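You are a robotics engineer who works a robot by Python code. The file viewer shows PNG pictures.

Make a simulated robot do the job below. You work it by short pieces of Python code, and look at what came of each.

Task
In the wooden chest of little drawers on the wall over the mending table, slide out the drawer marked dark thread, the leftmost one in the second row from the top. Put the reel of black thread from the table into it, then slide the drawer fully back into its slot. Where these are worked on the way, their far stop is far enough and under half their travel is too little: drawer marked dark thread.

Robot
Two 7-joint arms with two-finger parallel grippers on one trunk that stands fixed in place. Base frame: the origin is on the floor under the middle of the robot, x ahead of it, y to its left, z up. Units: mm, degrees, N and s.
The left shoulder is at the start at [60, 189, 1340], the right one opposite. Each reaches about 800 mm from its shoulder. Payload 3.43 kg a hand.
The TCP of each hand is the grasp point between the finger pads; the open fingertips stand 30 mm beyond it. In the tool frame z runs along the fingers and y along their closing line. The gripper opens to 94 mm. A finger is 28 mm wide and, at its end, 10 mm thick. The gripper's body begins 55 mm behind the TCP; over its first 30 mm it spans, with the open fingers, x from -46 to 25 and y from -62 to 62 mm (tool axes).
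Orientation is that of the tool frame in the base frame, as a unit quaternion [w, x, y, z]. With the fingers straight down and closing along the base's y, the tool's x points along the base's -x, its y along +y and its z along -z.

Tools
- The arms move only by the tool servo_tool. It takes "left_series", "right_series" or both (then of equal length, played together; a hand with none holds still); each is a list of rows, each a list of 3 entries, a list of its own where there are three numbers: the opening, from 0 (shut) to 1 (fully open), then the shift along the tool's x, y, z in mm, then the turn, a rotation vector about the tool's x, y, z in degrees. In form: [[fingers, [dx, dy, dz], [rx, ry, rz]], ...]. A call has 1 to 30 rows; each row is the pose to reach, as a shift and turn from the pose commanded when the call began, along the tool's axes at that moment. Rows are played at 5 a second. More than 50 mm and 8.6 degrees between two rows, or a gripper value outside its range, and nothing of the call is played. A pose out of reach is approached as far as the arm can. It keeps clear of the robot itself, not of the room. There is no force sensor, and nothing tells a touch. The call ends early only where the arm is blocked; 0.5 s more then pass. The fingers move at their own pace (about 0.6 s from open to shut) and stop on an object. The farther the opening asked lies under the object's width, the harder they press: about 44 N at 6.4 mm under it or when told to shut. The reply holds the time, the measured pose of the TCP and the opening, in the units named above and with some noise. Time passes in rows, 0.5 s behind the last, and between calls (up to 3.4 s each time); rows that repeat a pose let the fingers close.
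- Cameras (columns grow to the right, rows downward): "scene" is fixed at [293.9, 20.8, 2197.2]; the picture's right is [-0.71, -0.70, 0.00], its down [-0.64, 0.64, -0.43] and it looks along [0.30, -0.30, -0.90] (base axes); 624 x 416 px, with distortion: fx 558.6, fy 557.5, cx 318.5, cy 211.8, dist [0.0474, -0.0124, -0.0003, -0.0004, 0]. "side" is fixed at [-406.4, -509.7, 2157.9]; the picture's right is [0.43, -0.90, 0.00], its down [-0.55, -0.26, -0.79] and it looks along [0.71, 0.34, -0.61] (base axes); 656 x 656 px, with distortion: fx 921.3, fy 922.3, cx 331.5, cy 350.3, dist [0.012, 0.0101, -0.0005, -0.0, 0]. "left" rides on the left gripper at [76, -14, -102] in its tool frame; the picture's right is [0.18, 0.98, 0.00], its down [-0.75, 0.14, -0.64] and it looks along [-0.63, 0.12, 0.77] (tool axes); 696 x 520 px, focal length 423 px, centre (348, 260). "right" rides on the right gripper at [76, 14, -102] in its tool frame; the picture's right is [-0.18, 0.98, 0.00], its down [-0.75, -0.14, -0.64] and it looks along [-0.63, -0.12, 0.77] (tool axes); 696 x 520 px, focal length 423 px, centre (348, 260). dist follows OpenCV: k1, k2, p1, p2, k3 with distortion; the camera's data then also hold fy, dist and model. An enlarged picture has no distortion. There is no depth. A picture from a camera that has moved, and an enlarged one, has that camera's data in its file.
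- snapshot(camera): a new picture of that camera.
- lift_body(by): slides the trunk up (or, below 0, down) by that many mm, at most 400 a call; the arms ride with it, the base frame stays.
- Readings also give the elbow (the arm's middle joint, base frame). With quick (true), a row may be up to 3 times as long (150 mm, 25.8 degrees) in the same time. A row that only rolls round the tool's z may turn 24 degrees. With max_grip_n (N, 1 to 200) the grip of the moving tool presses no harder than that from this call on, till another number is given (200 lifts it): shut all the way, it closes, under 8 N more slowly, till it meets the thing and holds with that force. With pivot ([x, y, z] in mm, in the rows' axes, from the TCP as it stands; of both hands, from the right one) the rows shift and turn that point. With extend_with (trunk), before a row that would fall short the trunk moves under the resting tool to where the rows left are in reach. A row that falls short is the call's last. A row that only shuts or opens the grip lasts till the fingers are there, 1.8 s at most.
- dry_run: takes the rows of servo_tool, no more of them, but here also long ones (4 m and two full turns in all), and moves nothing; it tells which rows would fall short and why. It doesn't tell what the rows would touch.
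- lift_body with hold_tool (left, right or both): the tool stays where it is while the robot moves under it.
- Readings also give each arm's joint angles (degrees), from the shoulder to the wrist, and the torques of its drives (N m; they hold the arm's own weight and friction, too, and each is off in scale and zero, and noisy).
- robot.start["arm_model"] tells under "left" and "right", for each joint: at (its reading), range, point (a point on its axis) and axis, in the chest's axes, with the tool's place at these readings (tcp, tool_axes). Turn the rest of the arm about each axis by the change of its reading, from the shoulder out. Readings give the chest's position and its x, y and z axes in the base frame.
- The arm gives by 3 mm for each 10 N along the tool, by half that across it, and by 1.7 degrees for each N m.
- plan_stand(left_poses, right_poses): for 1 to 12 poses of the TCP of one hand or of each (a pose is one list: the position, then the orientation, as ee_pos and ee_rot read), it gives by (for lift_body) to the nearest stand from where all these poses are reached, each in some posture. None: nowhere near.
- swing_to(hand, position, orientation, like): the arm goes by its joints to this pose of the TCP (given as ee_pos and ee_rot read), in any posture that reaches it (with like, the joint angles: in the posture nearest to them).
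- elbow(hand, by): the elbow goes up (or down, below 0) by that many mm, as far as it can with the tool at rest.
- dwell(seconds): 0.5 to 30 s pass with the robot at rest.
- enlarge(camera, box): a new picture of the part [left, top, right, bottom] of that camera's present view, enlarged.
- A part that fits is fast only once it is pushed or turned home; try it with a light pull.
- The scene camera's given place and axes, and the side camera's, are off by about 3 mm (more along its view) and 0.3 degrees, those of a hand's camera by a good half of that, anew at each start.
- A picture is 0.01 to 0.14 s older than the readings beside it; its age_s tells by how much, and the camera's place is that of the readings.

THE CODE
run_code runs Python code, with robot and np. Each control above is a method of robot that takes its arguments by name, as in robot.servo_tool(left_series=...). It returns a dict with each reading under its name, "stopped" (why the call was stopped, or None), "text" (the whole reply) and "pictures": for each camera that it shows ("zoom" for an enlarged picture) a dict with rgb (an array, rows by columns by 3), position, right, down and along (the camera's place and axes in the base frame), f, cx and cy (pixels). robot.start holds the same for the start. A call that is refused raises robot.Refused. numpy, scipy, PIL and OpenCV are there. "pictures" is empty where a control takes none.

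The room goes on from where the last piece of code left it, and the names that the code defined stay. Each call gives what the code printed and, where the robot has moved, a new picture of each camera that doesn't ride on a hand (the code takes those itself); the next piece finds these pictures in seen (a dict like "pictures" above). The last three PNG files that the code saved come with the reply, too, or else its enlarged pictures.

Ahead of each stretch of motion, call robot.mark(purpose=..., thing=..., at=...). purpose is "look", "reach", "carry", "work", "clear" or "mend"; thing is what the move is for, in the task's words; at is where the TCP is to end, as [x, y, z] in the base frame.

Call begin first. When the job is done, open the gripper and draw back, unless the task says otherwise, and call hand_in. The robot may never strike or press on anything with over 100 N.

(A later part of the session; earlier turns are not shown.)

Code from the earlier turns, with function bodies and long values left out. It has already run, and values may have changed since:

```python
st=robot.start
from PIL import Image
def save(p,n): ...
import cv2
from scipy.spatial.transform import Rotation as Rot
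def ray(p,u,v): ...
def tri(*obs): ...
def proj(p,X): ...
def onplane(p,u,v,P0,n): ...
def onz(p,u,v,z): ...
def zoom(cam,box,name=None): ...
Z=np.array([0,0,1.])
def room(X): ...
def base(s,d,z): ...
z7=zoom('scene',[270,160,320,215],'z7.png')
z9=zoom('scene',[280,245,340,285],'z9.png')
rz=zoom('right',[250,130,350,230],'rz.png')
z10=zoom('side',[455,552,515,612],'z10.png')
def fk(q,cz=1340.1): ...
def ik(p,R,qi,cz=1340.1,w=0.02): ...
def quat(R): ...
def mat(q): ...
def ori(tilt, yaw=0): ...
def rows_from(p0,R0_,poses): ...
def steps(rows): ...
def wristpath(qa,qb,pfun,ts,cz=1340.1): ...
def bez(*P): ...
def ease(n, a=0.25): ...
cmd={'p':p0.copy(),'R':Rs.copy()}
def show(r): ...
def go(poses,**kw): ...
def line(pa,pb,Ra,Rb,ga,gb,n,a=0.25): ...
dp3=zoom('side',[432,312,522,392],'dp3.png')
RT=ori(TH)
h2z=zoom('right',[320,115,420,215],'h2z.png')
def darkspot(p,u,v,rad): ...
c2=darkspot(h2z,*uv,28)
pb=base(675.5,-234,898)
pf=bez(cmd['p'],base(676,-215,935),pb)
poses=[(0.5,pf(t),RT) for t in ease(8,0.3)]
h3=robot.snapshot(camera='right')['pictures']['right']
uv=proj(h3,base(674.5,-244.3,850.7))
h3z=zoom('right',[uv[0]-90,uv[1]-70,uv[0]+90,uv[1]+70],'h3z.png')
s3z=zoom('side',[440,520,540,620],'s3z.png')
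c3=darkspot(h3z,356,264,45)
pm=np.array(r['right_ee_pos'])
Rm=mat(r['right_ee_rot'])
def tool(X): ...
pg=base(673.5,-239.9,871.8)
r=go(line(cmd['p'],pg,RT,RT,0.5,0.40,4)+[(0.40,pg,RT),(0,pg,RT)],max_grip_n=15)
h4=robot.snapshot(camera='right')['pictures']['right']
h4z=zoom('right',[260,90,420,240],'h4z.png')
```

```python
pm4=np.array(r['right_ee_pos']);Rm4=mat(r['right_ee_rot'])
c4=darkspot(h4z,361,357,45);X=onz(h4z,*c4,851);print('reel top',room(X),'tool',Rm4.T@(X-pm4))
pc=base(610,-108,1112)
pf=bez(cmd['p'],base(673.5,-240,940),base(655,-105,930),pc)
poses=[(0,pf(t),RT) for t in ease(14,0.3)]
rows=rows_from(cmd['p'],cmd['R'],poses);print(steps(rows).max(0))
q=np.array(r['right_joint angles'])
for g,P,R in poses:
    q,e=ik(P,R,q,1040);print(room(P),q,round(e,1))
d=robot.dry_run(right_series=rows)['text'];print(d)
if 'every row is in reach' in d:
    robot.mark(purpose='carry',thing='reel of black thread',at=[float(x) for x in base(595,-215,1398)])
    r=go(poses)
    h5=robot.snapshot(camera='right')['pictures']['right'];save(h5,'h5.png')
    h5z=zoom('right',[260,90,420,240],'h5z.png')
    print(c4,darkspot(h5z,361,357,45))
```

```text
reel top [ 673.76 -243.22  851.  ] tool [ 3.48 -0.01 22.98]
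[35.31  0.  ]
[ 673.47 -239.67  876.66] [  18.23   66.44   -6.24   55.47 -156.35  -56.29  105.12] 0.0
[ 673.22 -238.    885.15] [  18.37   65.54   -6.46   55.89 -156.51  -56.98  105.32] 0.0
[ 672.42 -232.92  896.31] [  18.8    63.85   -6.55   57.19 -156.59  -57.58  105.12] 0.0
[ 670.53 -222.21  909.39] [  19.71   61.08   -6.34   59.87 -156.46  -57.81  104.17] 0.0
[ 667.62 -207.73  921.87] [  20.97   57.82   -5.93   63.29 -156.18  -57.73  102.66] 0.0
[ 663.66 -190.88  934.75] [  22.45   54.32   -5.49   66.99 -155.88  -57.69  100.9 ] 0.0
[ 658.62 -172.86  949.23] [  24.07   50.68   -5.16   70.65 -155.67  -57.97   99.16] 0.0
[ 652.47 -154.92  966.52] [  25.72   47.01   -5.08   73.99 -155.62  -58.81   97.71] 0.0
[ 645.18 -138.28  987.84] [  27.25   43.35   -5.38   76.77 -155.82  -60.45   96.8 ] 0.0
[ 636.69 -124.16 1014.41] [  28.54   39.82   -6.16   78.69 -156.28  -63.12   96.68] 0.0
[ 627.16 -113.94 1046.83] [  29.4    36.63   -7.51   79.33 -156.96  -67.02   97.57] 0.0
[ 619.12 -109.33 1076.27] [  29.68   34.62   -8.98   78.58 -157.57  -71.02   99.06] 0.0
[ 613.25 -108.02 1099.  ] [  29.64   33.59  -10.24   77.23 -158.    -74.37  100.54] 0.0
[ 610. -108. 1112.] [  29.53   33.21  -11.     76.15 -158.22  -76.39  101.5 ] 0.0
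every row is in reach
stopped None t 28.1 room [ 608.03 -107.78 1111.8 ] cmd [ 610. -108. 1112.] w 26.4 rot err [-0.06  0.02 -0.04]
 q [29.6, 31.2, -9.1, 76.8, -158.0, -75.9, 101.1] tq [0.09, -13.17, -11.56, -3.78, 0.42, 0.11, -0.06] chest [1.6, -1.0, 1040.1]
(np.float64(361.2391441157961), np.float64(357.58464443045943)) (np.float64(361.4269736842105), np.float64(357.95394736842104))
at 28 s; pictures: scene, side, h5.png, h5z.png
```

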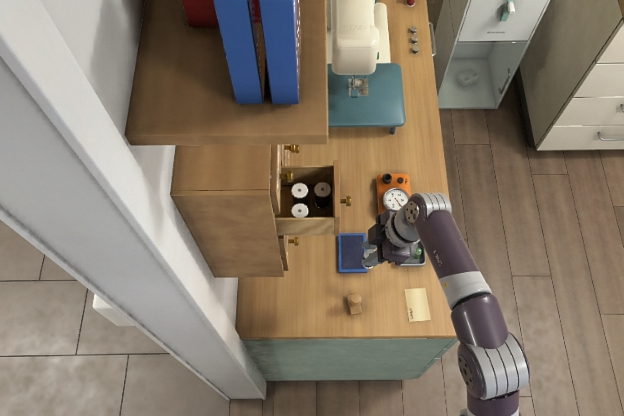

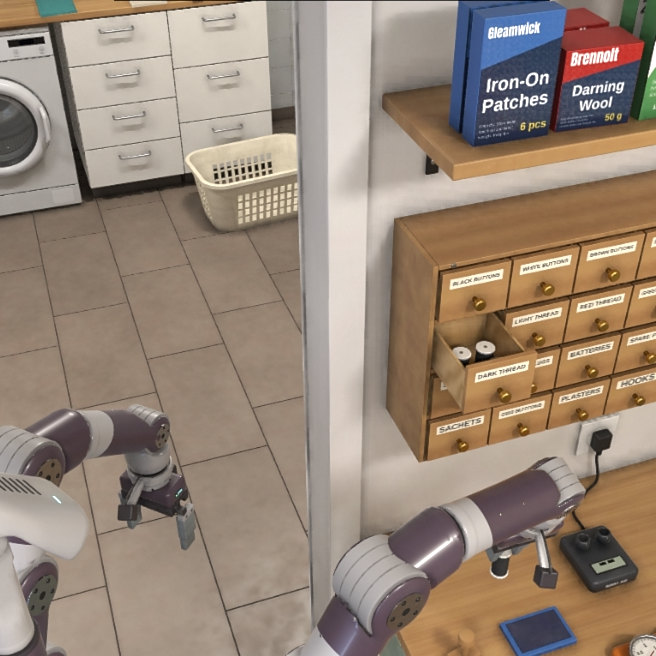

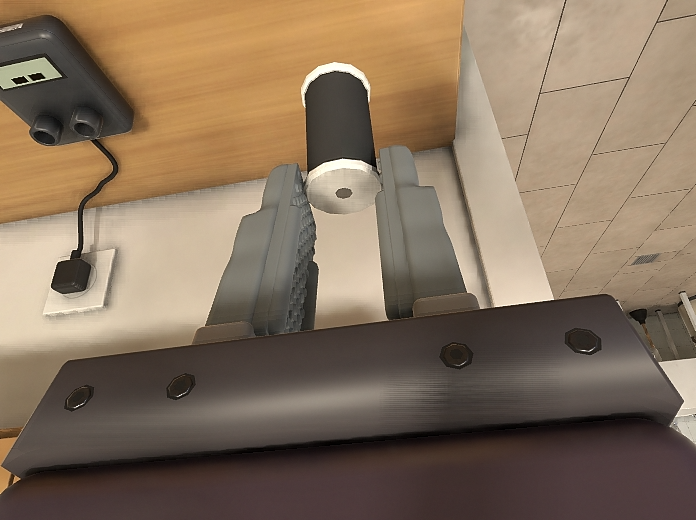

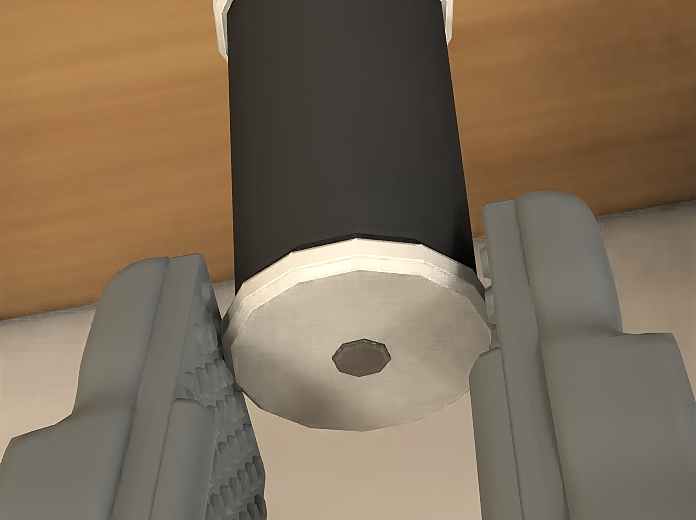

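```python
r=robot.lift_body(by=360);cmd['p']=cmd['p']+360*Z;show(r)
h6=robot.snapshot(camera='right')['pictures']['right'];save(h6,'h6.png')
h6z=zoom('right',[200,40,460,235],'h6z.png')
s6z=zoom('scene',[270,155,410,245],'s6z.png')
```

```text
stopped None t 32.9 room [ 609.38 -106.87 1472.3 ] cmd [ 610. -108. 1472.] w 26.2 rot err [-0.02 -0.09 -0.05]
 q [29.7, 31.9, -10.4, 76.8, -158.0, -76.5, 101.3] tq [0.08, -13.61, -11.62, -3.73, 0.34, 0.09, 0.0] chest [1.9, -1.4, 1397.2]
at 33 s; pictures: scene, side, h6.png, h6z.png, s6z.png
```

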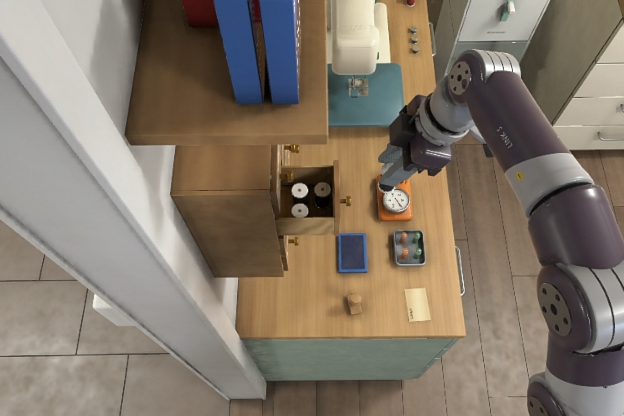

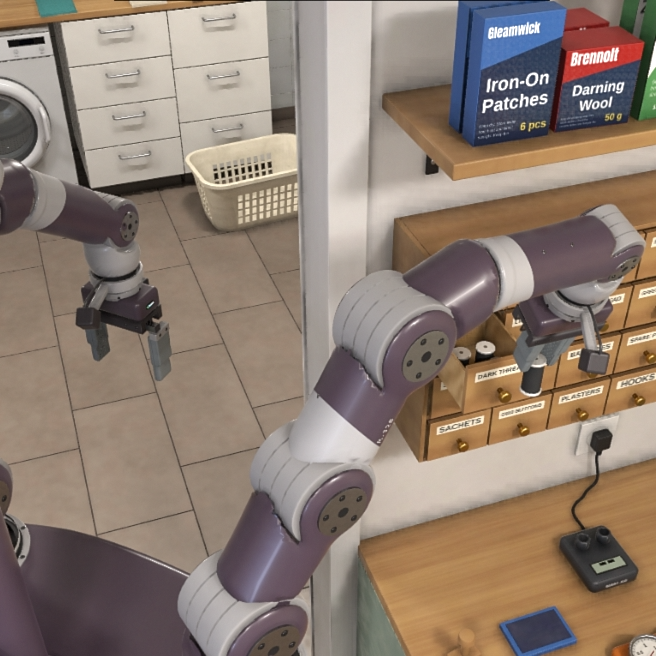

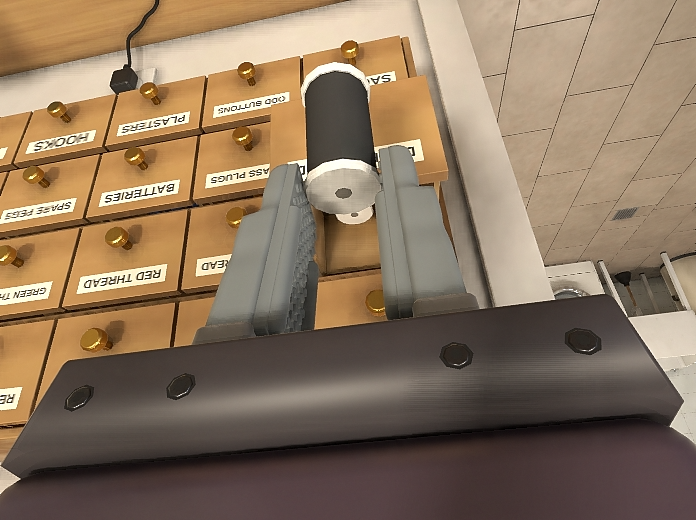

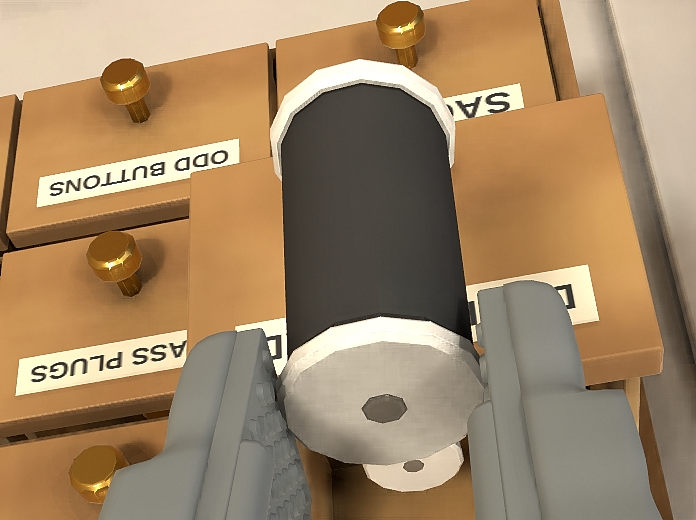

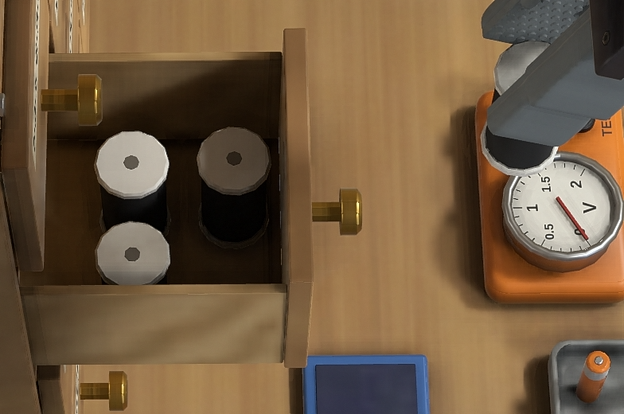

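```python
cbl=darkspot(s6z,131,254,16);cbr=darkspot(s6z,131,162,16);cfr=darkspot(s6z,234,158,14);print(cbl,cbr,cfr)
X,e=tri((h6z,413,466),(s6z,*cbl));print('back-left',room(X),e)
X,e=tri((h6z,413,466),(dp3,210,329));print('back-left side',room(X),e)
for zz in (1362,1364,1366): print(zz,'hand',room(onz(h6z,413,466,zz)),'scene',[room(onz(s6z,*c,zz)) for c in (cbl,cbr,cfr)])
for zz in (1382,1384): print(zz,'wall hand',[room(onz(h6z,u,v,zz)) for u,v in [(625,380),(640,378),(637,430),(652,505)]],'scene',[room(onz(s6z,u,v,zz)) for u,v in [(284,284),(284,292),(30,286)]])
for zz in (1389,1390.5): print(zz,'front hand',[room(onz(h6z,u,v,zz)) for u,v in [(663,346),(662,373),(586,386)]],'scene',[room(onz(s6z,u,v,zz)) for u,v in [(288,283),(313,283)]])
X,e=tri((h6z,663,346),(s6z,313,283));print(room(X),e)
# wrist extent, scene camera
sc6=seen['scene'];q=np.array(r['right_joint angles']);P,R,pts=fk(q,1397.2);print(room(P),room(pts[5]))
w=pts[5];print(proj(sc6,w),[room(onplane(sc6,u,v,w,sc6['along'])) for u,v in [(447,75),(452,62),(470,52)]])
w6=zoom('scene',[300,20,540,200],'w6.png')
```

```text
(np.float64(131.81437125748502), np.float64(253.83832335329342)) (np.float64(130.70186335403727), np.float64(161.9937888198758)) (np.float64(233.69753086419752), np.float64(158.03703703703704))
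back-left [ 609.75 -258.2  1351.9 ] [15.110461533614853, 15.110461533614972]
back-left side [ 629.14 -336.84 1299.45] [6.353085489043391, 6.353085489043352]
1362 hand [ 622.53 -255.85 1362.  ] scene [array([ 588.57, -254.57, 1362.  ]), array([ 626.95, -255.54, 1362.  ]), array([ 628.64, -216.65, 1362.  ])]
1364 hand [ 622.22 -252.92 1364.  ] scene [array([ 587.62, -254.49, 1364.  ]), array([ 625.91, -255.47, 1364.  ]), array([ 627.59, -216.67, 1364.  ])]
1366 hand [ 621.92 -249.99 1366.  ] scene [array([ 586.67, -254.42, 1366.  ]), array([ 624.87, -255.39, 1366.  ]), array([ 626.55, -216.68, 1366.  ])]
1382 wall hand [array([ 567.98, -206.  , 1382.  ]), array([ 564.65, -206.16, 1382.  ]), array([ 564.97, -226.23, 1382.  ]), array([ 560.38, -262.14, 1382.  ])] scene [array([ 567.06, -198.85, 1382.  ]), array([ 563.89, -198.89, 1382.  ]), array([ 566.26, -290.28, 1382.  ])]
1384 wall hand [array([ 568.34, -203.34, 1384.  ]), array([ 565.04, -203.49, 1384.  ]), array([ 565.36, -223.31, 1384.  ]), array([ 560.83, -258.76, 1384.  ])] scene [array([ 566.14, -198.91, 1384.  ]), array([ 562.98, -198.95, 1384.  ]), array([ 565.35, -290.11, 1384.  ])]
1389 front hand [array([ 561.52, -187.35, 1389.  ]), array([ 561.4 , -196.33, 1389.  ]), array([ 577.54, -196.55, 1389.  ])] scene [array([ 564.23, -197.63, 1389.  ]), array([ 564.23, -188.71, 1389.  ])]
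1390.5 front hand [array([ 561.86, -185.45, 1390.5 ]), array([ 561.74, -194.34, 1390.5 ]), array([ 577.72, -194.56, 1390.5 ])] scene [array([ 563.54, -197.68, 1390.5 ]), array([ 563.54, -188.77, 1390.5 ])]
[ 562.66 -188.13 1389.38] [1.4114324387720503, 1.4114324387718784]
[ 605.72 -106.12 1472.87] [ 605.85  -28.69 1662.69]
[484.22  87.71] [array([ 619.49,  -72.25, 1669.13]), array([ 633.22,  -66.48, 1675.6 ]), array([ 643.67,  -45.53, 1680.54])]
at 33 s; pictures: w6.png
```

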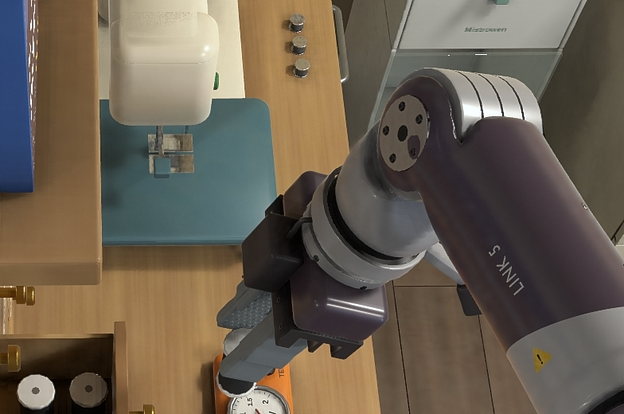

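```python
fl=room(onz(s6z,313,283,1389));fr=room(onz(s6z,305,28,1389));print(fl,fr,(fl+fr)[0]/2)
for zz in (1374,1378,1382):
    a=room(onz(s6z,284,284,zz));b=room(onz(s6z,281,60,zz));print(zz,a[0],b[0],(a+b)[0]/2)
wp=[(609,-113,1472),(606,-128,1472),(602,-150,1472),(598,-174,1472),(596,-195,1472),(595,-209,1470),(594.7,-216,1464),(594.7,-218.3,1454),(594.7,-218.5,1446),(594.7,-218.5,1442)]
poses=[(0,base(*w),RT) for w in wp]
rows=rows_from(cmd['p'],cmd['R'],poses)
d=robot.dry_run(right_series=rows)['text'];print(d)
if 'every row is in reach' in d:
    robot.mark(purpose='carry',thing='reel of black thread',at=[float(x) for x in base(594,-218,1398)])
    r=go(poses)
    h7=robot.snapshot(camera='right')['pictures']['right'];save(h7,'h7.png')
    h7z=zoom('right',[200,10,500,235],'h7z.png')
    s7z=zoom('scene',[275,160,365,240],'s7z.png')
```

```text
[ 564.23 -188.71 1389.  ] [ 669.51 -189.96 1389.  ] 616.8714567497368
1374 570.7340834318192 664.324375298749 617.5292293652841
1378 568.8947359904594 662.0302645344208 615.46250026244
1382 567.0553885490997 659.7361537700925 613.395771159596
every row is in reach
stopped None t 35.4 room [ 595.27 -219.03 1443.2 ] cmd [ 594.7 -218.5 1442. ] w 26.3 rot err [-0.02 -0.09 -0.05]
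 q [16.2, 37.4, -8.9, 71.7, -159.4, -69.9, 113.5] tq [-0.16, -14.8, -12.51, -3.74, 0.31, 0.21, 0.03] chest [2.3, -0.9, 1397.2]
at 35 s; pictures: scene, side, h7.png, h7z.png, s7z.png
```

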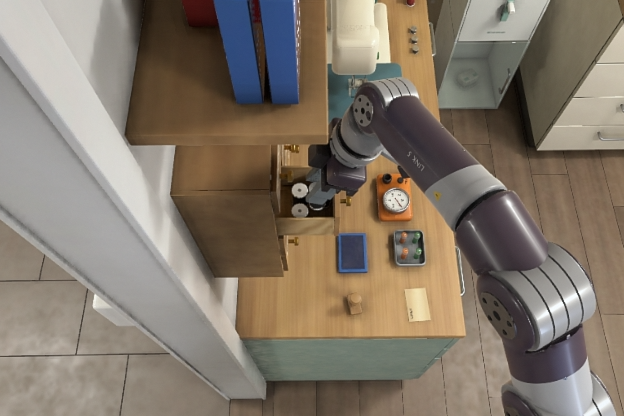

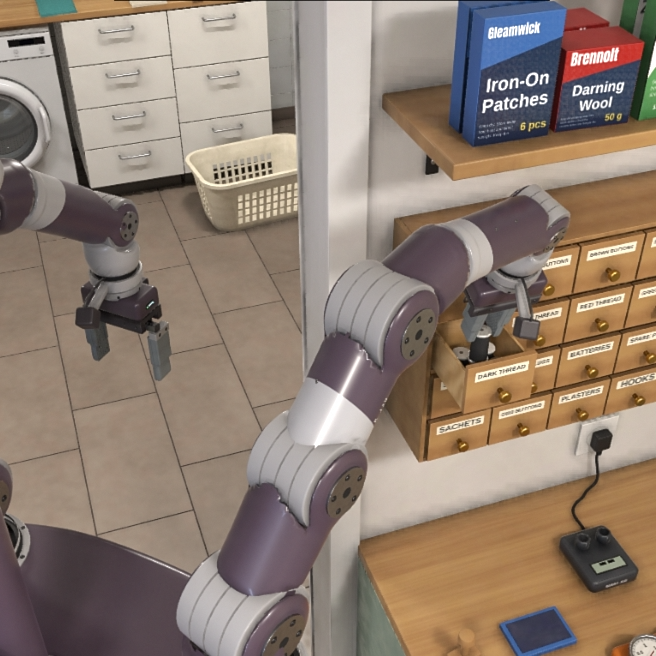

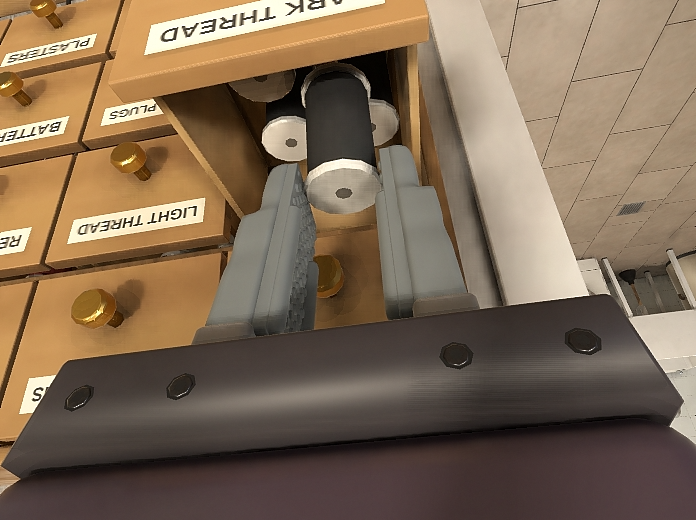

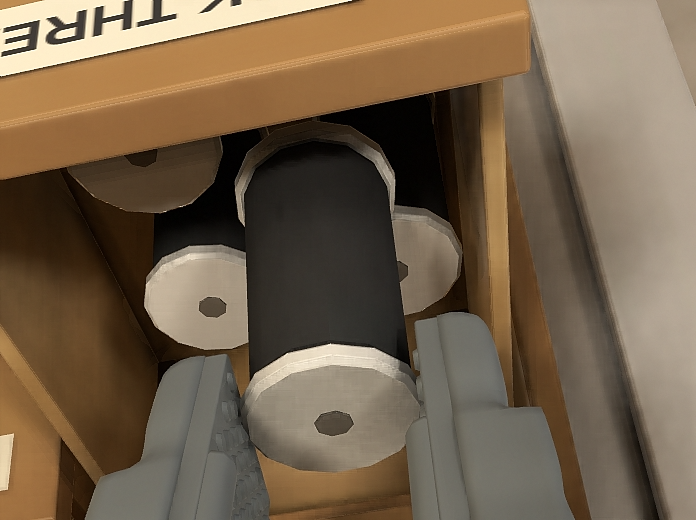

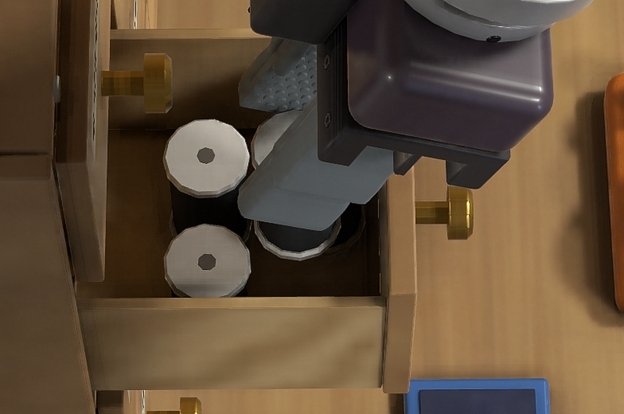

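```python
pm7=np.array(r['right_ee_pos']);Rm7=mat(r['right_ee_rot'])
cb=darkspot(h7z,212,307,22);ch=darkspot(h7z,334,423,28);print(cb,ch)
for o in [(h6z,413,466),(s6z,*cbr),(dp3,388,287)]:
    X,e=tri((h7z,*cb),o);print('back-right',room(X),e)
top=pm7+Rm7@np.array([3.48,0,22.98]);print('held top',room(top),proj(h7z,top),'bottom',proj(h7z,top-50*Z))
for zz in (1362,1363.5,1365):
    a=onz(h7z,145,298,zz-1.5);
    print(zz,'BR',room(onz(h7z,*cb,zz)),'FR',room(onz(h7z,141,156,zz)),'BL',room(onz(h7z,397,271,zz)),'FR edges',room(onz(h7z,223,150,zz-1.5)),room(onz(h7z,66,170,zz-1.5)),'BR r',np.linalg.norm((a-onz(h7z,*cb,zz))[:2]))
for zz in (1374,1376,1378,1380):
    print(zz,'left wall inner',room(onz(h7z,480,86,zz)),room(onz(h7z,497,335,zz)),'outer',room(onz(h7z,503,80,zz)),'right inner',room(onz(h7,160,97,zz)),room(onz(h7,246,217,zz)))
print('front',room(onz(h7z,529,72,1389)),room(onz(h7,124,103,1389)))
print('held bottom edges',room(onz(h7z,235,195,top[2]-48)),room(onz(h7z,396,185,top[2]-48)),room(onz(h7z,312,119,top[2]-50)))
print('finger outer', [Rm7.T@(onplane(h7z,u,v,pm7+Rm7[:,0]*13,Rm7[:,0])-pm7) for u,v in [(416,321),(493,335),(507,405),(543,408),(165,372),(227,355)]])
```

```text
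(np.float64(212.2316513761468), np.float64(306.7889908256881)) (np.float64(333.38569424964936), np.float64(423.15848527349226))
back-right [ 622.01 -255.88 1361.56] [0.6366885145650445, 0.636688514564979]
back-right [ 623.26 -254.9  1363.76] [2.5175756381543786, 2.5175756381542014]
back-right [ 620.58 -253.87 1364.19] [0.7827731187994397, 0.7827731187993138]
held top [ 595.26 -224.45 1420.6 ] [326.54 428.62] bottom [308.54 192.98]
1362 BR [ 621.26 -254.98 1362.  ] FR [ 622.83 -217.49 1362.  ] BL [ 582.81 -254.28 1362.  ] FR edges [ 609.13 -220.6  1360.5 ] [ 636.93 -218.41 1360.5 ] BR r 13.589116633720677
1363.5 BR [ 620.83 -253.49 1363.5 ] FR [ 622.38 -216.39 1363.5 ] BL [ 582.77 -252.79 1363.5 ] FR edges [ 608.82 -219.47 1362.  ] [ 636.34 -217.3  1362.  ] BR r 13.450367753742997
1365 BR [ 620.4 -252.  1365. ] FR [ 621.94 -215.28 1365.  ] BL [ 582.73 -251.31 1365.  ] FR edges [ 608.52 -218.34 1363.5 ] [ 635.76 -216.2  1363.5 ] BR r 13.311637843240266
1374 left wall inner [ 565.63 -208.26 1374.  ] [ 564.87 -264.28 1374.  ] outer [ 562.15 -208.02 1374.  ] right inner [ 658.49 -208.41 1374.  ] [ 657.58 -291.12 1374.  ]
1376 left wall inner [ 565.83 -206.79 1376.  ] [ 565.08 -261.97 1376.  ] outer [ 562.4  -206.56 1376.  ] right inner [ 657.3  -206.94 1376.  ] [ 656.41 -288.41 1376.  ]
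1378 left wall inner [ 566.03 -205.31 1378.  ] [ 565.29 -259.66 1378.  ] outer [ 562.66 -205.09 1378.  ] right inner [ 656.12 -205.46 1378.  ] [ 655.24 -285.7  1378.  ]
1380 left wall inner [ 566.23 -203.84 1380.  ] [ 565.51 -257.36 1380.  ] outer [ 562.91 -203.62 1380.  ] right inner [ 654.93 -203.99 1380.  ] [ 654.07 -283.   1380.  ]
front [ 560.6  -196.61 1389.  ] [ 662.33 -196.92 1389.  ]
held bottom edges [ 607.13 -220.39 1372.6 ] [ 580.35 -224.54 1372.6 ] [ 591.87 -210.65 1370.6 ]
finger outer [array([13.  , 15.14, 33.01]), array([13.  , 25.42, 24.56]), array([13.  , 24.9 ,  5.53]), array([13.  , 29.01,  3.49]), array([ 13.  , -22.78,  30.57]), array([ 13.  , -13.42,  32.63])]
at 35 s; pictures: none, as the robot has not moved
```

```python
pd=base(593.4,-218.9,1395.3)
robot.mark(purpose='carry',thing='reel of black thread',at=[float(x) for x in pd])
zs=[1439,1432,1423,1414,1406,1400,1396.5,1395.3]
poses=[(0,base(593.4,-218.9,z),RT) for z in zs]
r=go(poses)
h8=robot.snapshot(camera='right')['pictures']['right'];save(h8,'h8.png')
h8z=zoom('right',[200,30,470,235],'h8z.png')
s8z=zoom('scene',[275,160,365,240],'s8z.png')
print(darkspot(zoom('right',[260,90,420,240]),361,357,45))
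```

```text
stopped None t 37.4 room [ 591.87 -220.43 1395.9 ] cmd [ 593.4 -218.9 1395.3] w 26.3 rot err [-0.02 -0.09 -0.05]
 q [16.0, 36.6, -5.2, 77.7, -157.9, -61.5, 110.1] tq [-0.07, -15.16, -12.69, -3.56, 0.25, 0.2, 0.04] chest [2.2, -0.9, 1397.2]
(np.float64(362.05185185185184), np.float64(358.1198653198653))
at 37 s; pictures: scene, side, h8.png, h8z.png, s8z.png
```

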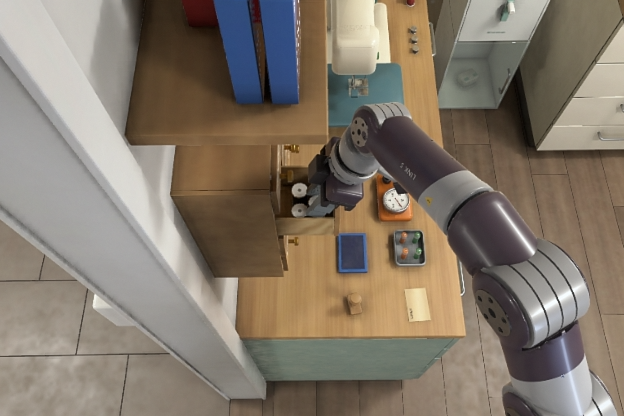

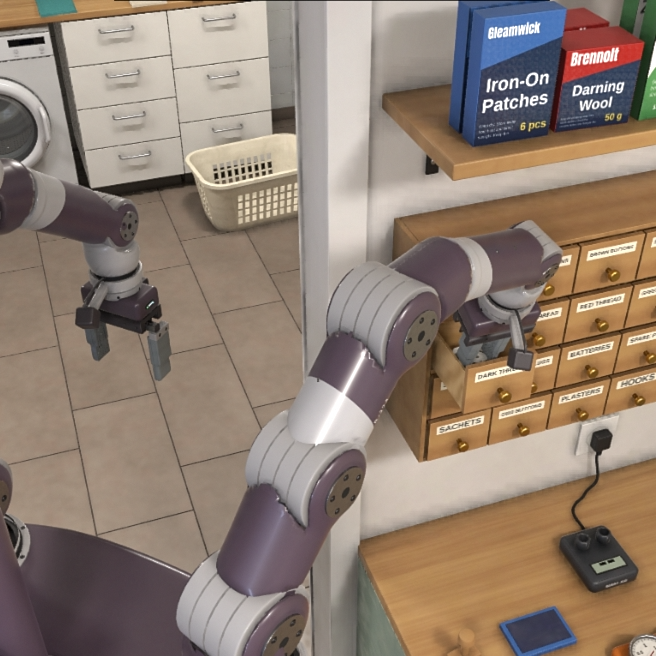

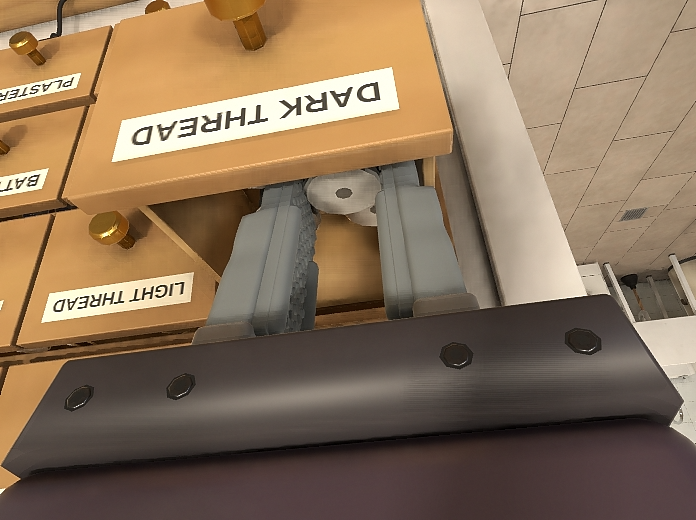

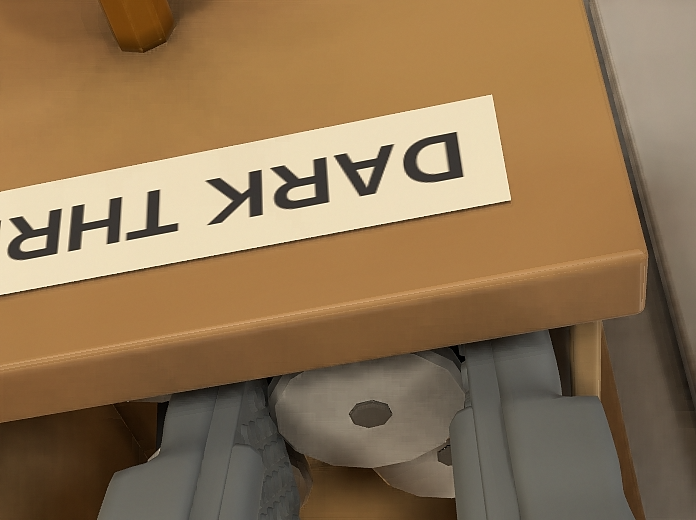

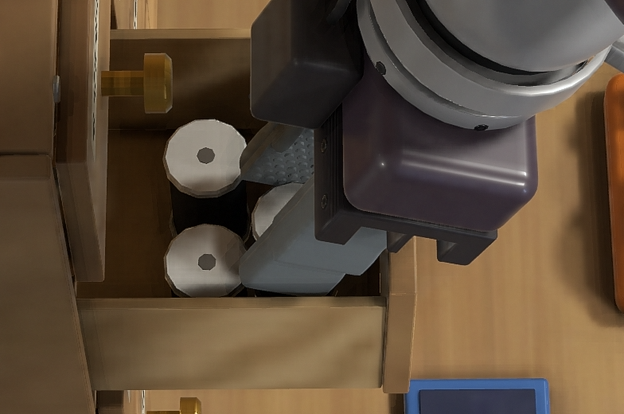

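```python
wi=room(onz(h8z,571,328,1376));wo=room(onz(h8z,601,322,1376));print(wi,wo)
ht=room(onz(h8z,370,413,1395.9-22.6));print('held',ht,'gap',ht[0]-13.15-10-wi[0])
print('BL',room(onz(h8z,449,454,1362)))
print('front',room(onz(h8z,645,312,1389)))
```

```text
[ 565.53 -213.17 1376.  ] [ 561.93 -213.   1376.  ]
held [ 592.54 -226.81 1373.3 ] gap 3.8622882345802054
BL [ 583.83 -255.69 1362.  ]
front [ 559.84 -197.19 1389.  ]
at 37 s; pictures: none, as the robot has not moved
```

```python
from scipy.interpolate import CubicSpline
W=np.array([[593.4,-218.9,1395.3,22,0.325],[593.5,-218,1402,22,0.325],[593.8,-214,1416,22,0.325],[595,-206,1429,24,0.33],[598,-192,1436,28,0.36],[602,-174,1435,33,0.39],[606,-156,1426,39,0.42],[609.5,-142,1410,45,0.45],[612,-135,1391,51,0.45],[612.5,-134,1373,56,0.45],[612.5,-137,1360,59,0.45],[612.5,-140,1355,60,0.45]])
poses=[(w[4],base(*w[:3]),ori(w[3])) for w in W]
def clr(P,R):
    m=1e9
    for x in (-14,0,14):
        for z in np.linspace(-55,30,30):
            s_,d_,z_=room(P+R@np.array([x,0,z]))
            m=min(m,np.hypot(max(-197.2-d_,d_+188.3,0),max(z_-1389.5,1310-z_,0)))
    return m
for a,b in zip(poses[:-1],poses[1:]):
    print(round(clr(a[1],a[2]),1),round(clr((a[1]+b[1])/2,Rot.from_matrix([a[2],b[2]]).mean().as_matrix()),1),end=' | ')
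rows=rows_from(cmd['p'],cmd['R'],poses);print(steps(rows).max(0))
print(robot.dry_run(right_series=rows)['text'])
robot.mark(purpose='clear',thing='reel of black thread',at=[float(x) for x in poses[3][1]])
r=go(poses[:1]+poses[:1])
h9z=zoom('right',[200,30,470,235],'h9z.png')
s9z=zoom('scene',[275,160,365,240],'s9z.png')
```

```text
8.3 9.1 | 10.0 10.8 | 11.5 10.7 | 10.4 10.2 | 13.4 13.2 | 16.0 17.7 | 18.8 17.9 | 17.7 18.2 | 21.2 21.4 | 21.6 20.0 | 18.4 16.8 | [21.55  6.  ]
every row is in reach
stopped None t 38.1 room [ 590.88 -219.44 1396.4 ] cmd [ 593.4 -218.9 1395.3] w 30.3 rot err [-0.06  0.02 -0.04]
 q [16.1, 36.7, -5.2, 77.6, -158.0, -61.6, 110.1] tq [-0.04, -14.37, -12.83, -3.63, 0.27, 0.11, 0.05] chest [1.2, -0.3, 1398.0]
at 38 s; pictures: scene, side, h9z.png, s9z.png
```

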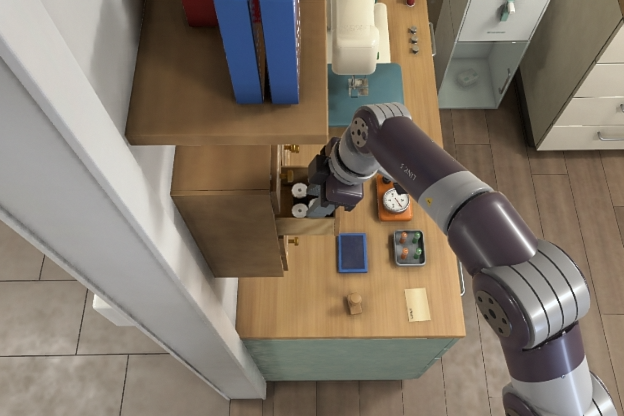

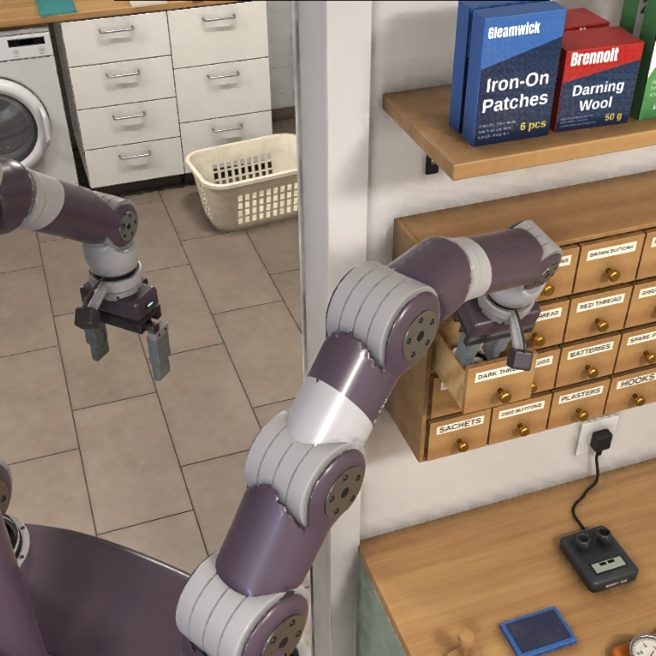

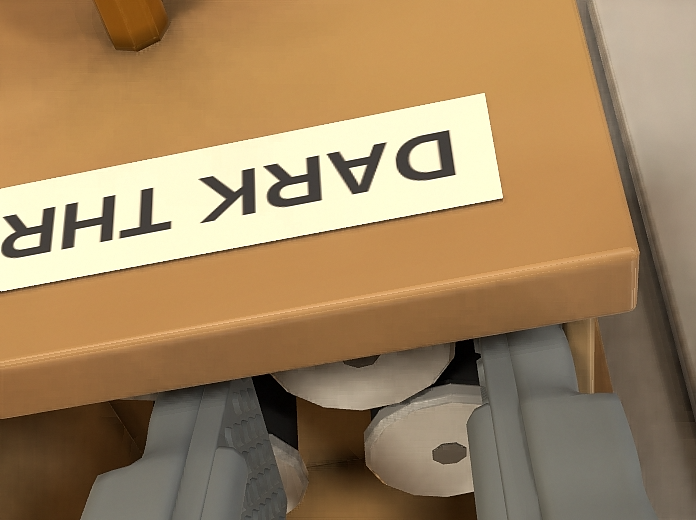

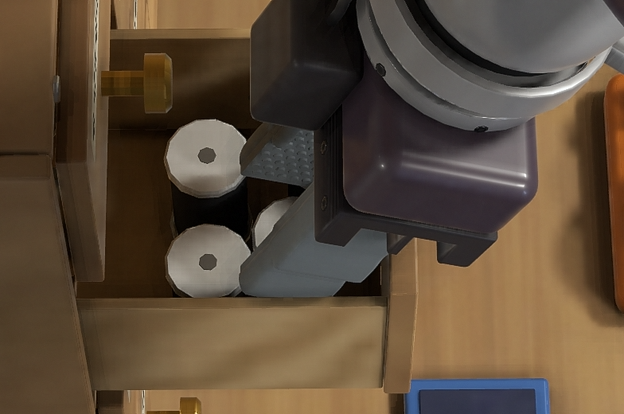

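```python
W[1,0]=594.5;W[2,0]=596;W[3,0]=597.5;W[4,0]=600;W[5,0]=603.5;W[6,0]=607
poses=[(w[4],base(*w[:3]),ori(w[3])) for w in W[1:]]
robot.mark(purpose='reach',thing='front of the drawer marked dark thread',at=[float(x) for x in poses[-1][1]])
r=go(poses)
h10=robot.snapshot(camera='right')['pictures']['right'];save(h10,'h10.png')
s10z=zoom('scene',[275,160,375,240],'s10z.png')
d10z=zoom('side',[430,310,540,420],'d10z.png')
```

```text
stopped None t 40.8 room [ 612.   -139.19 1355.  ] cmd [ 612.5 -140.  1355. ] w 42.2 rot err [-0.1  -0.03 -0.01]
 q [38.4, 34.8, 7.3, 93.7, -107.7, -64.7, 50.0] tq [0.23, -14.57, -12.12, -2.63, 0.54, -0.42, 0.07] chest [1.9, -1.2, 1403.1]
at 41 s; pictures: scene, side, h10.png, s10z.png, d10z.png
```

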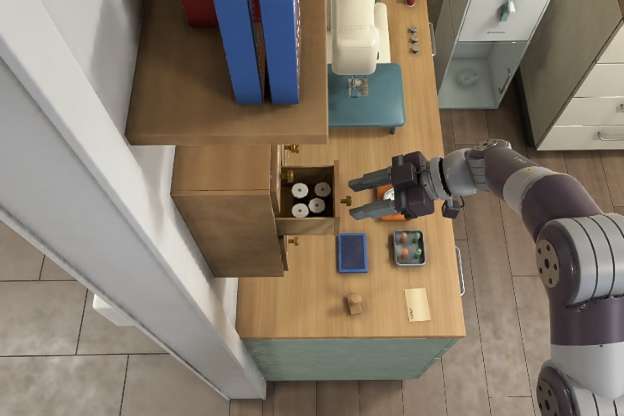

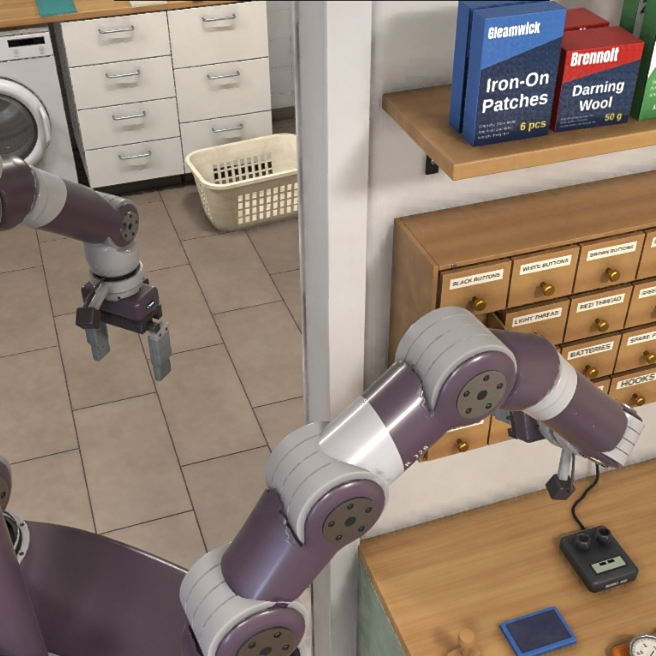

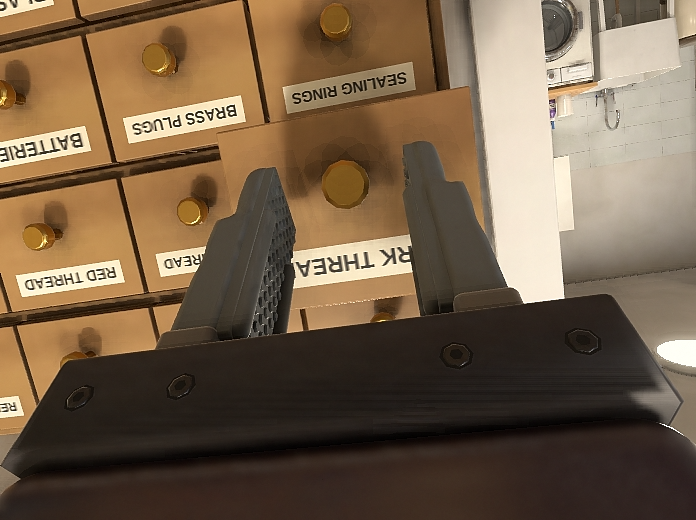

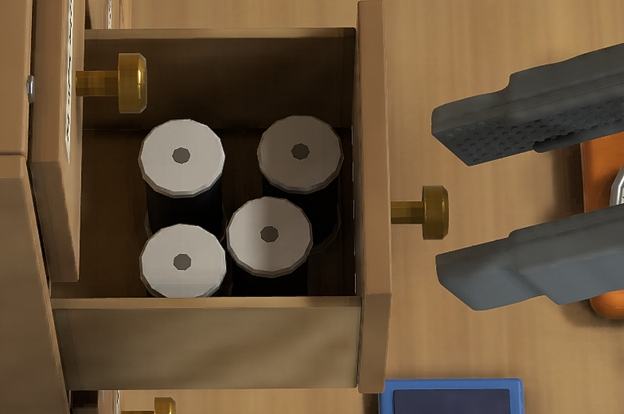

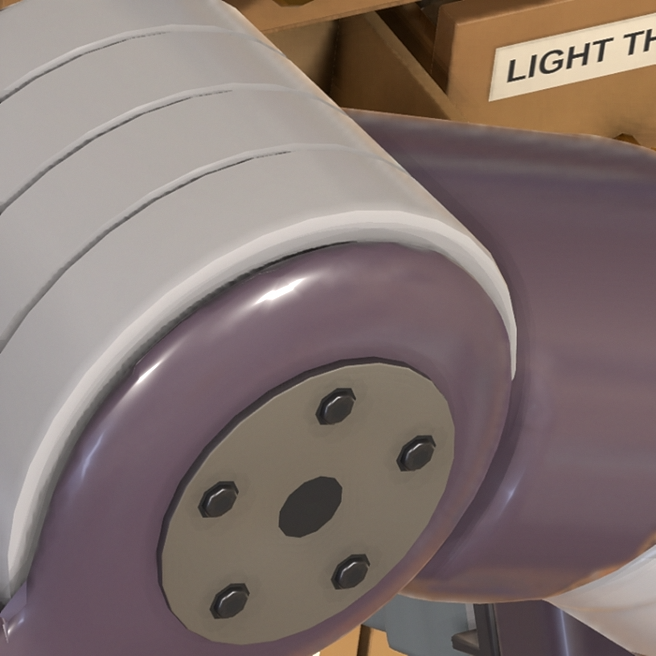

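```python
print('knob now',room(onz(s10z,448,212,1341)),'at start',room(onz(z7,312,312,1341)))
print('front now',room(onz(s10z,391,293,1389)),'tip',room(onz(s10z,437,258,1352)))
RP=ori(60)
ds=[-145,-152,-159,-169,-181,-194,-207,-220,-232,-242,-248,-252,-254.5]
poses=[(0.45,base(612.5,d_,1355),RP) for d_ in ds]
robot.mark(purpose='work',thing='drawer marked dark thread',at=[float(x) for x in poses[-1][1]])
r=go(poses)
h11=robot.snapshot(camera='right')['pictures']['right'];save(h11,'h11.png')
s11z=zoom('scene',[270,160,320,215],'s11z.png')
```

```text
knob now [ 616.7  -167.19 1341.  ] at start [ 615.79 -263.47 1341.  ]
front now [ 565.02 -188.61 1389.  ] tip [ 594.59 -171.89 1352.  ]
stopped None t 43.7 room [ 611.68 -250.78 1356.5 ] cmd [ 612.5 -254.5 1355. ] w 42.2 rot err [-0.28 -0.1   0.09]
 q [24.4, 39.8, 5.5, 86.2, -102.1, -56.1, 57.9] tq [-1.93, -15.45, -14.12, -3.93, 0.98, -0.45, 0.08] chest [-0.2, -2.6, 1404.9]
at 44 s; pictures: scene, side, h11.png, s11z.png
```

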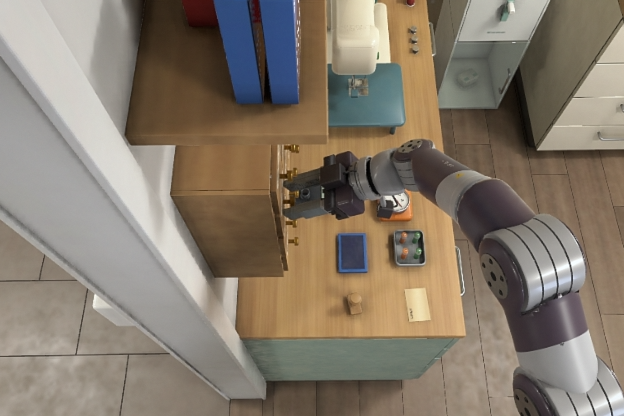

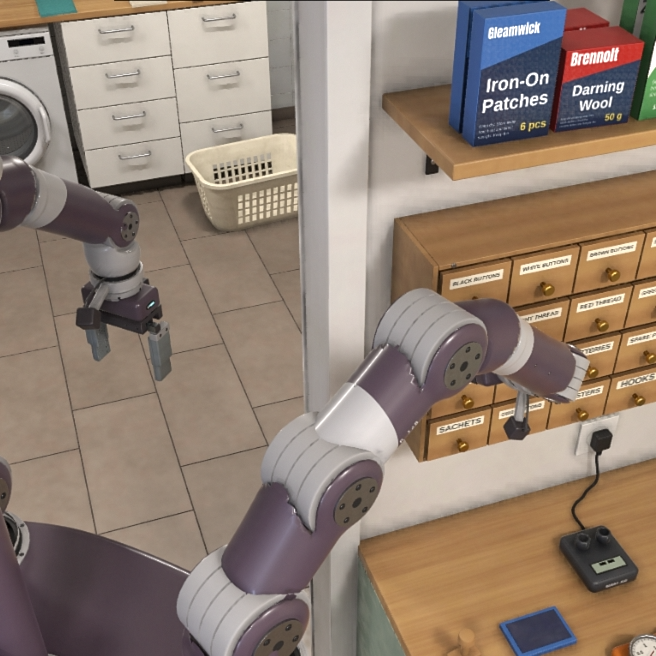

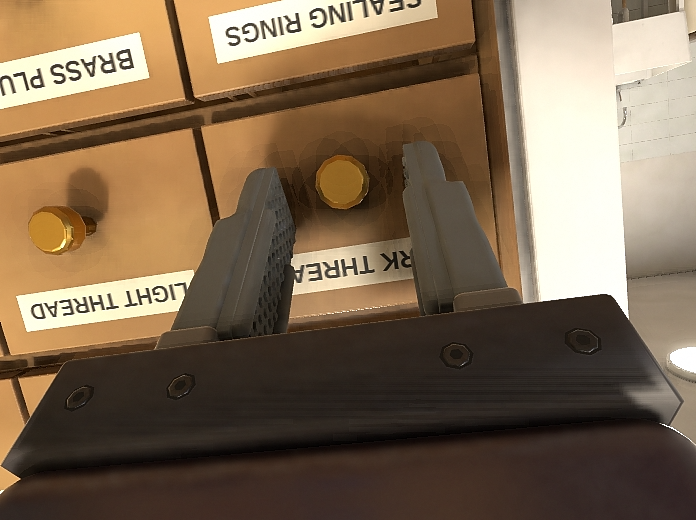

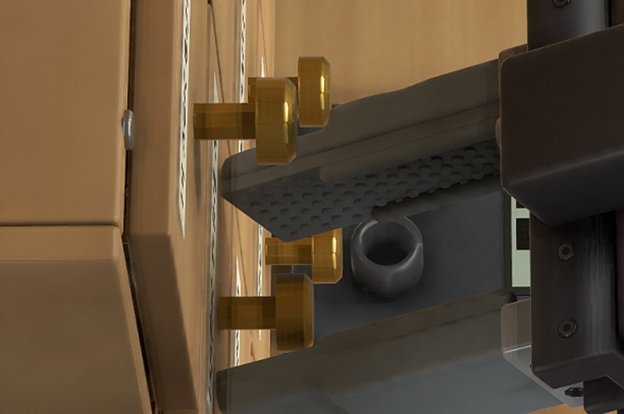

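```python
pe=base(612.5,-130,1355)
robot.mark(purpose='clear',thing='drawer marked dark thread',at=[float(x) for x in pe])
poses=line(cmd['p'],pe,RP,RP,0.45,1.0,7,0.3)
poses=[(0.45 if i<2 else min(1.0,0.45+0.14*(i-1)),p,R) for i,(g,p,R) in enumerate(poses)]
r=go(poses)
h12=robot.snapshot(camera='right')['pictures']['right'];save(h12,'h12.png')
s12z=zoom('scene',[270,160,320,215])
Image.fromarray(np.vstack([z7['rgb'],s12z['rgb']])).save('cmp.png')
sc12=robot.snapshot(camera='scene')['pictures']['scene']
Image.fromarray(np.vstack([st['pictures']['scene']['rgb'],sc12['rgb']])).save('cmp2.png')
a=cv2.cvtColor(z7['rgb'],cv2.COLOR_RGB2GRAY)[268:358,215:318];b=cv2.cvtColor(s12z['rgb'],cv2.COLOR_RGB2GRAY)[248:378,195:338]
m=cv2.matchTemplate(b,a,cv2.TM_CCOEFF_NORMED);print('knob shift px (4.4 px per mm)',np.array(np.unravel_index(m.argmax(),m.shape))-20,m.max())
```

```text
stopped None t 46.0 room [ 611.4  -130.35 1355.5 ] cmd [ 612.5 -130.  1355. ] w 93.9 rot err [ 0.25 -0.19  0.21]
 q [39.7, 34.1, 8.2, 93.7, -108.2, -65.3, 49.5] tq [-0.19, -14.57, -11.8, -2.72, 0.63, -0.43, -0.04] chest [2.4, -1.6, 1402.4]
knob shift px (4.4 px per mm) [0 0] 0.98883265
at 46 s; pictures: scene, side, h12.png, cmp.png, cmp2.png
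```

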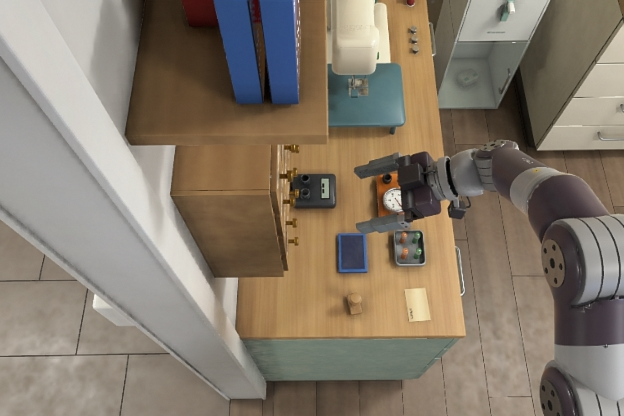

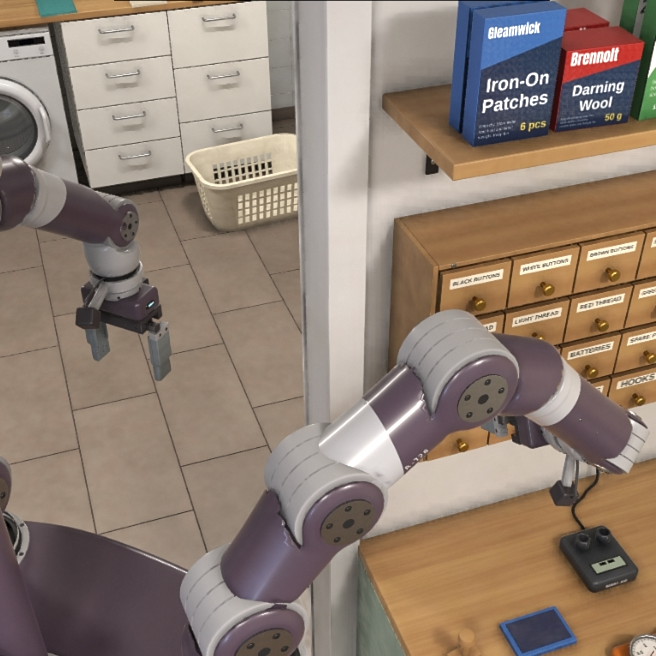

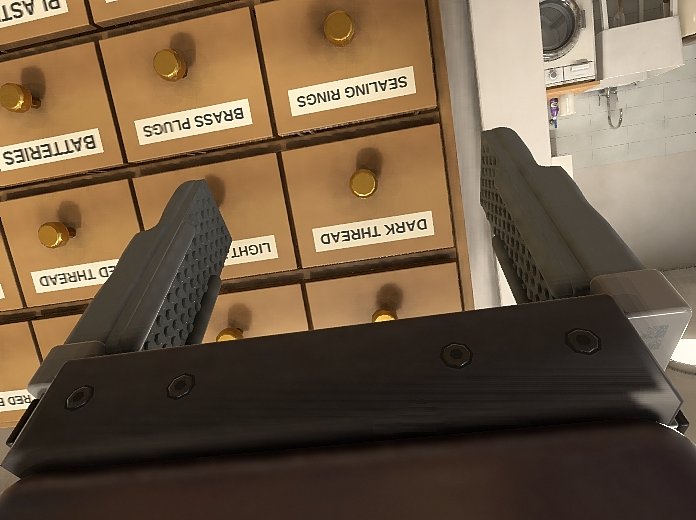

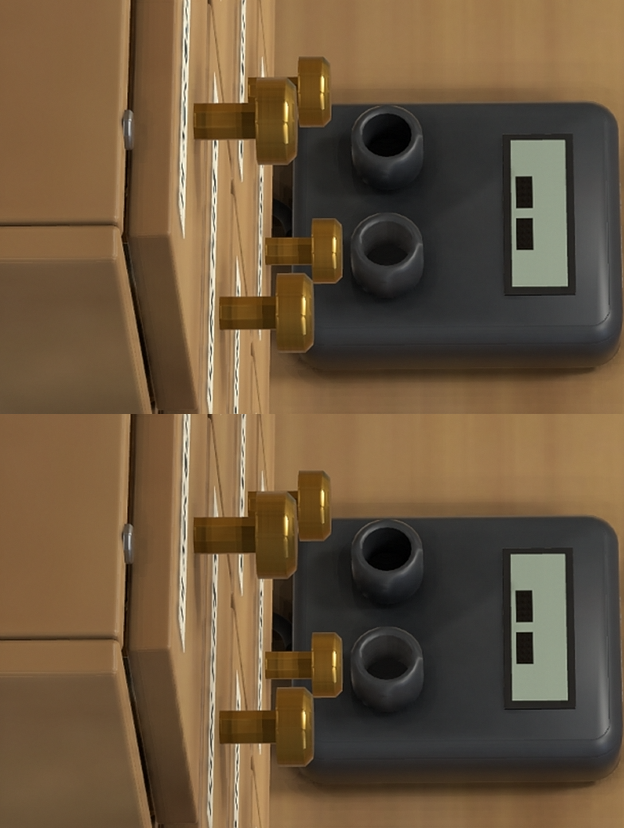

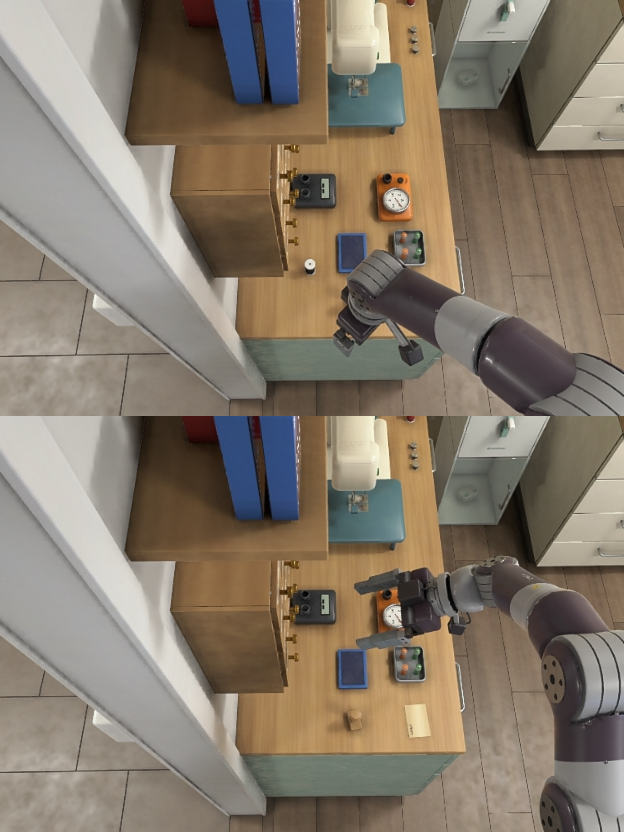

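Request:
hand_in()

```text
Handed in.
```

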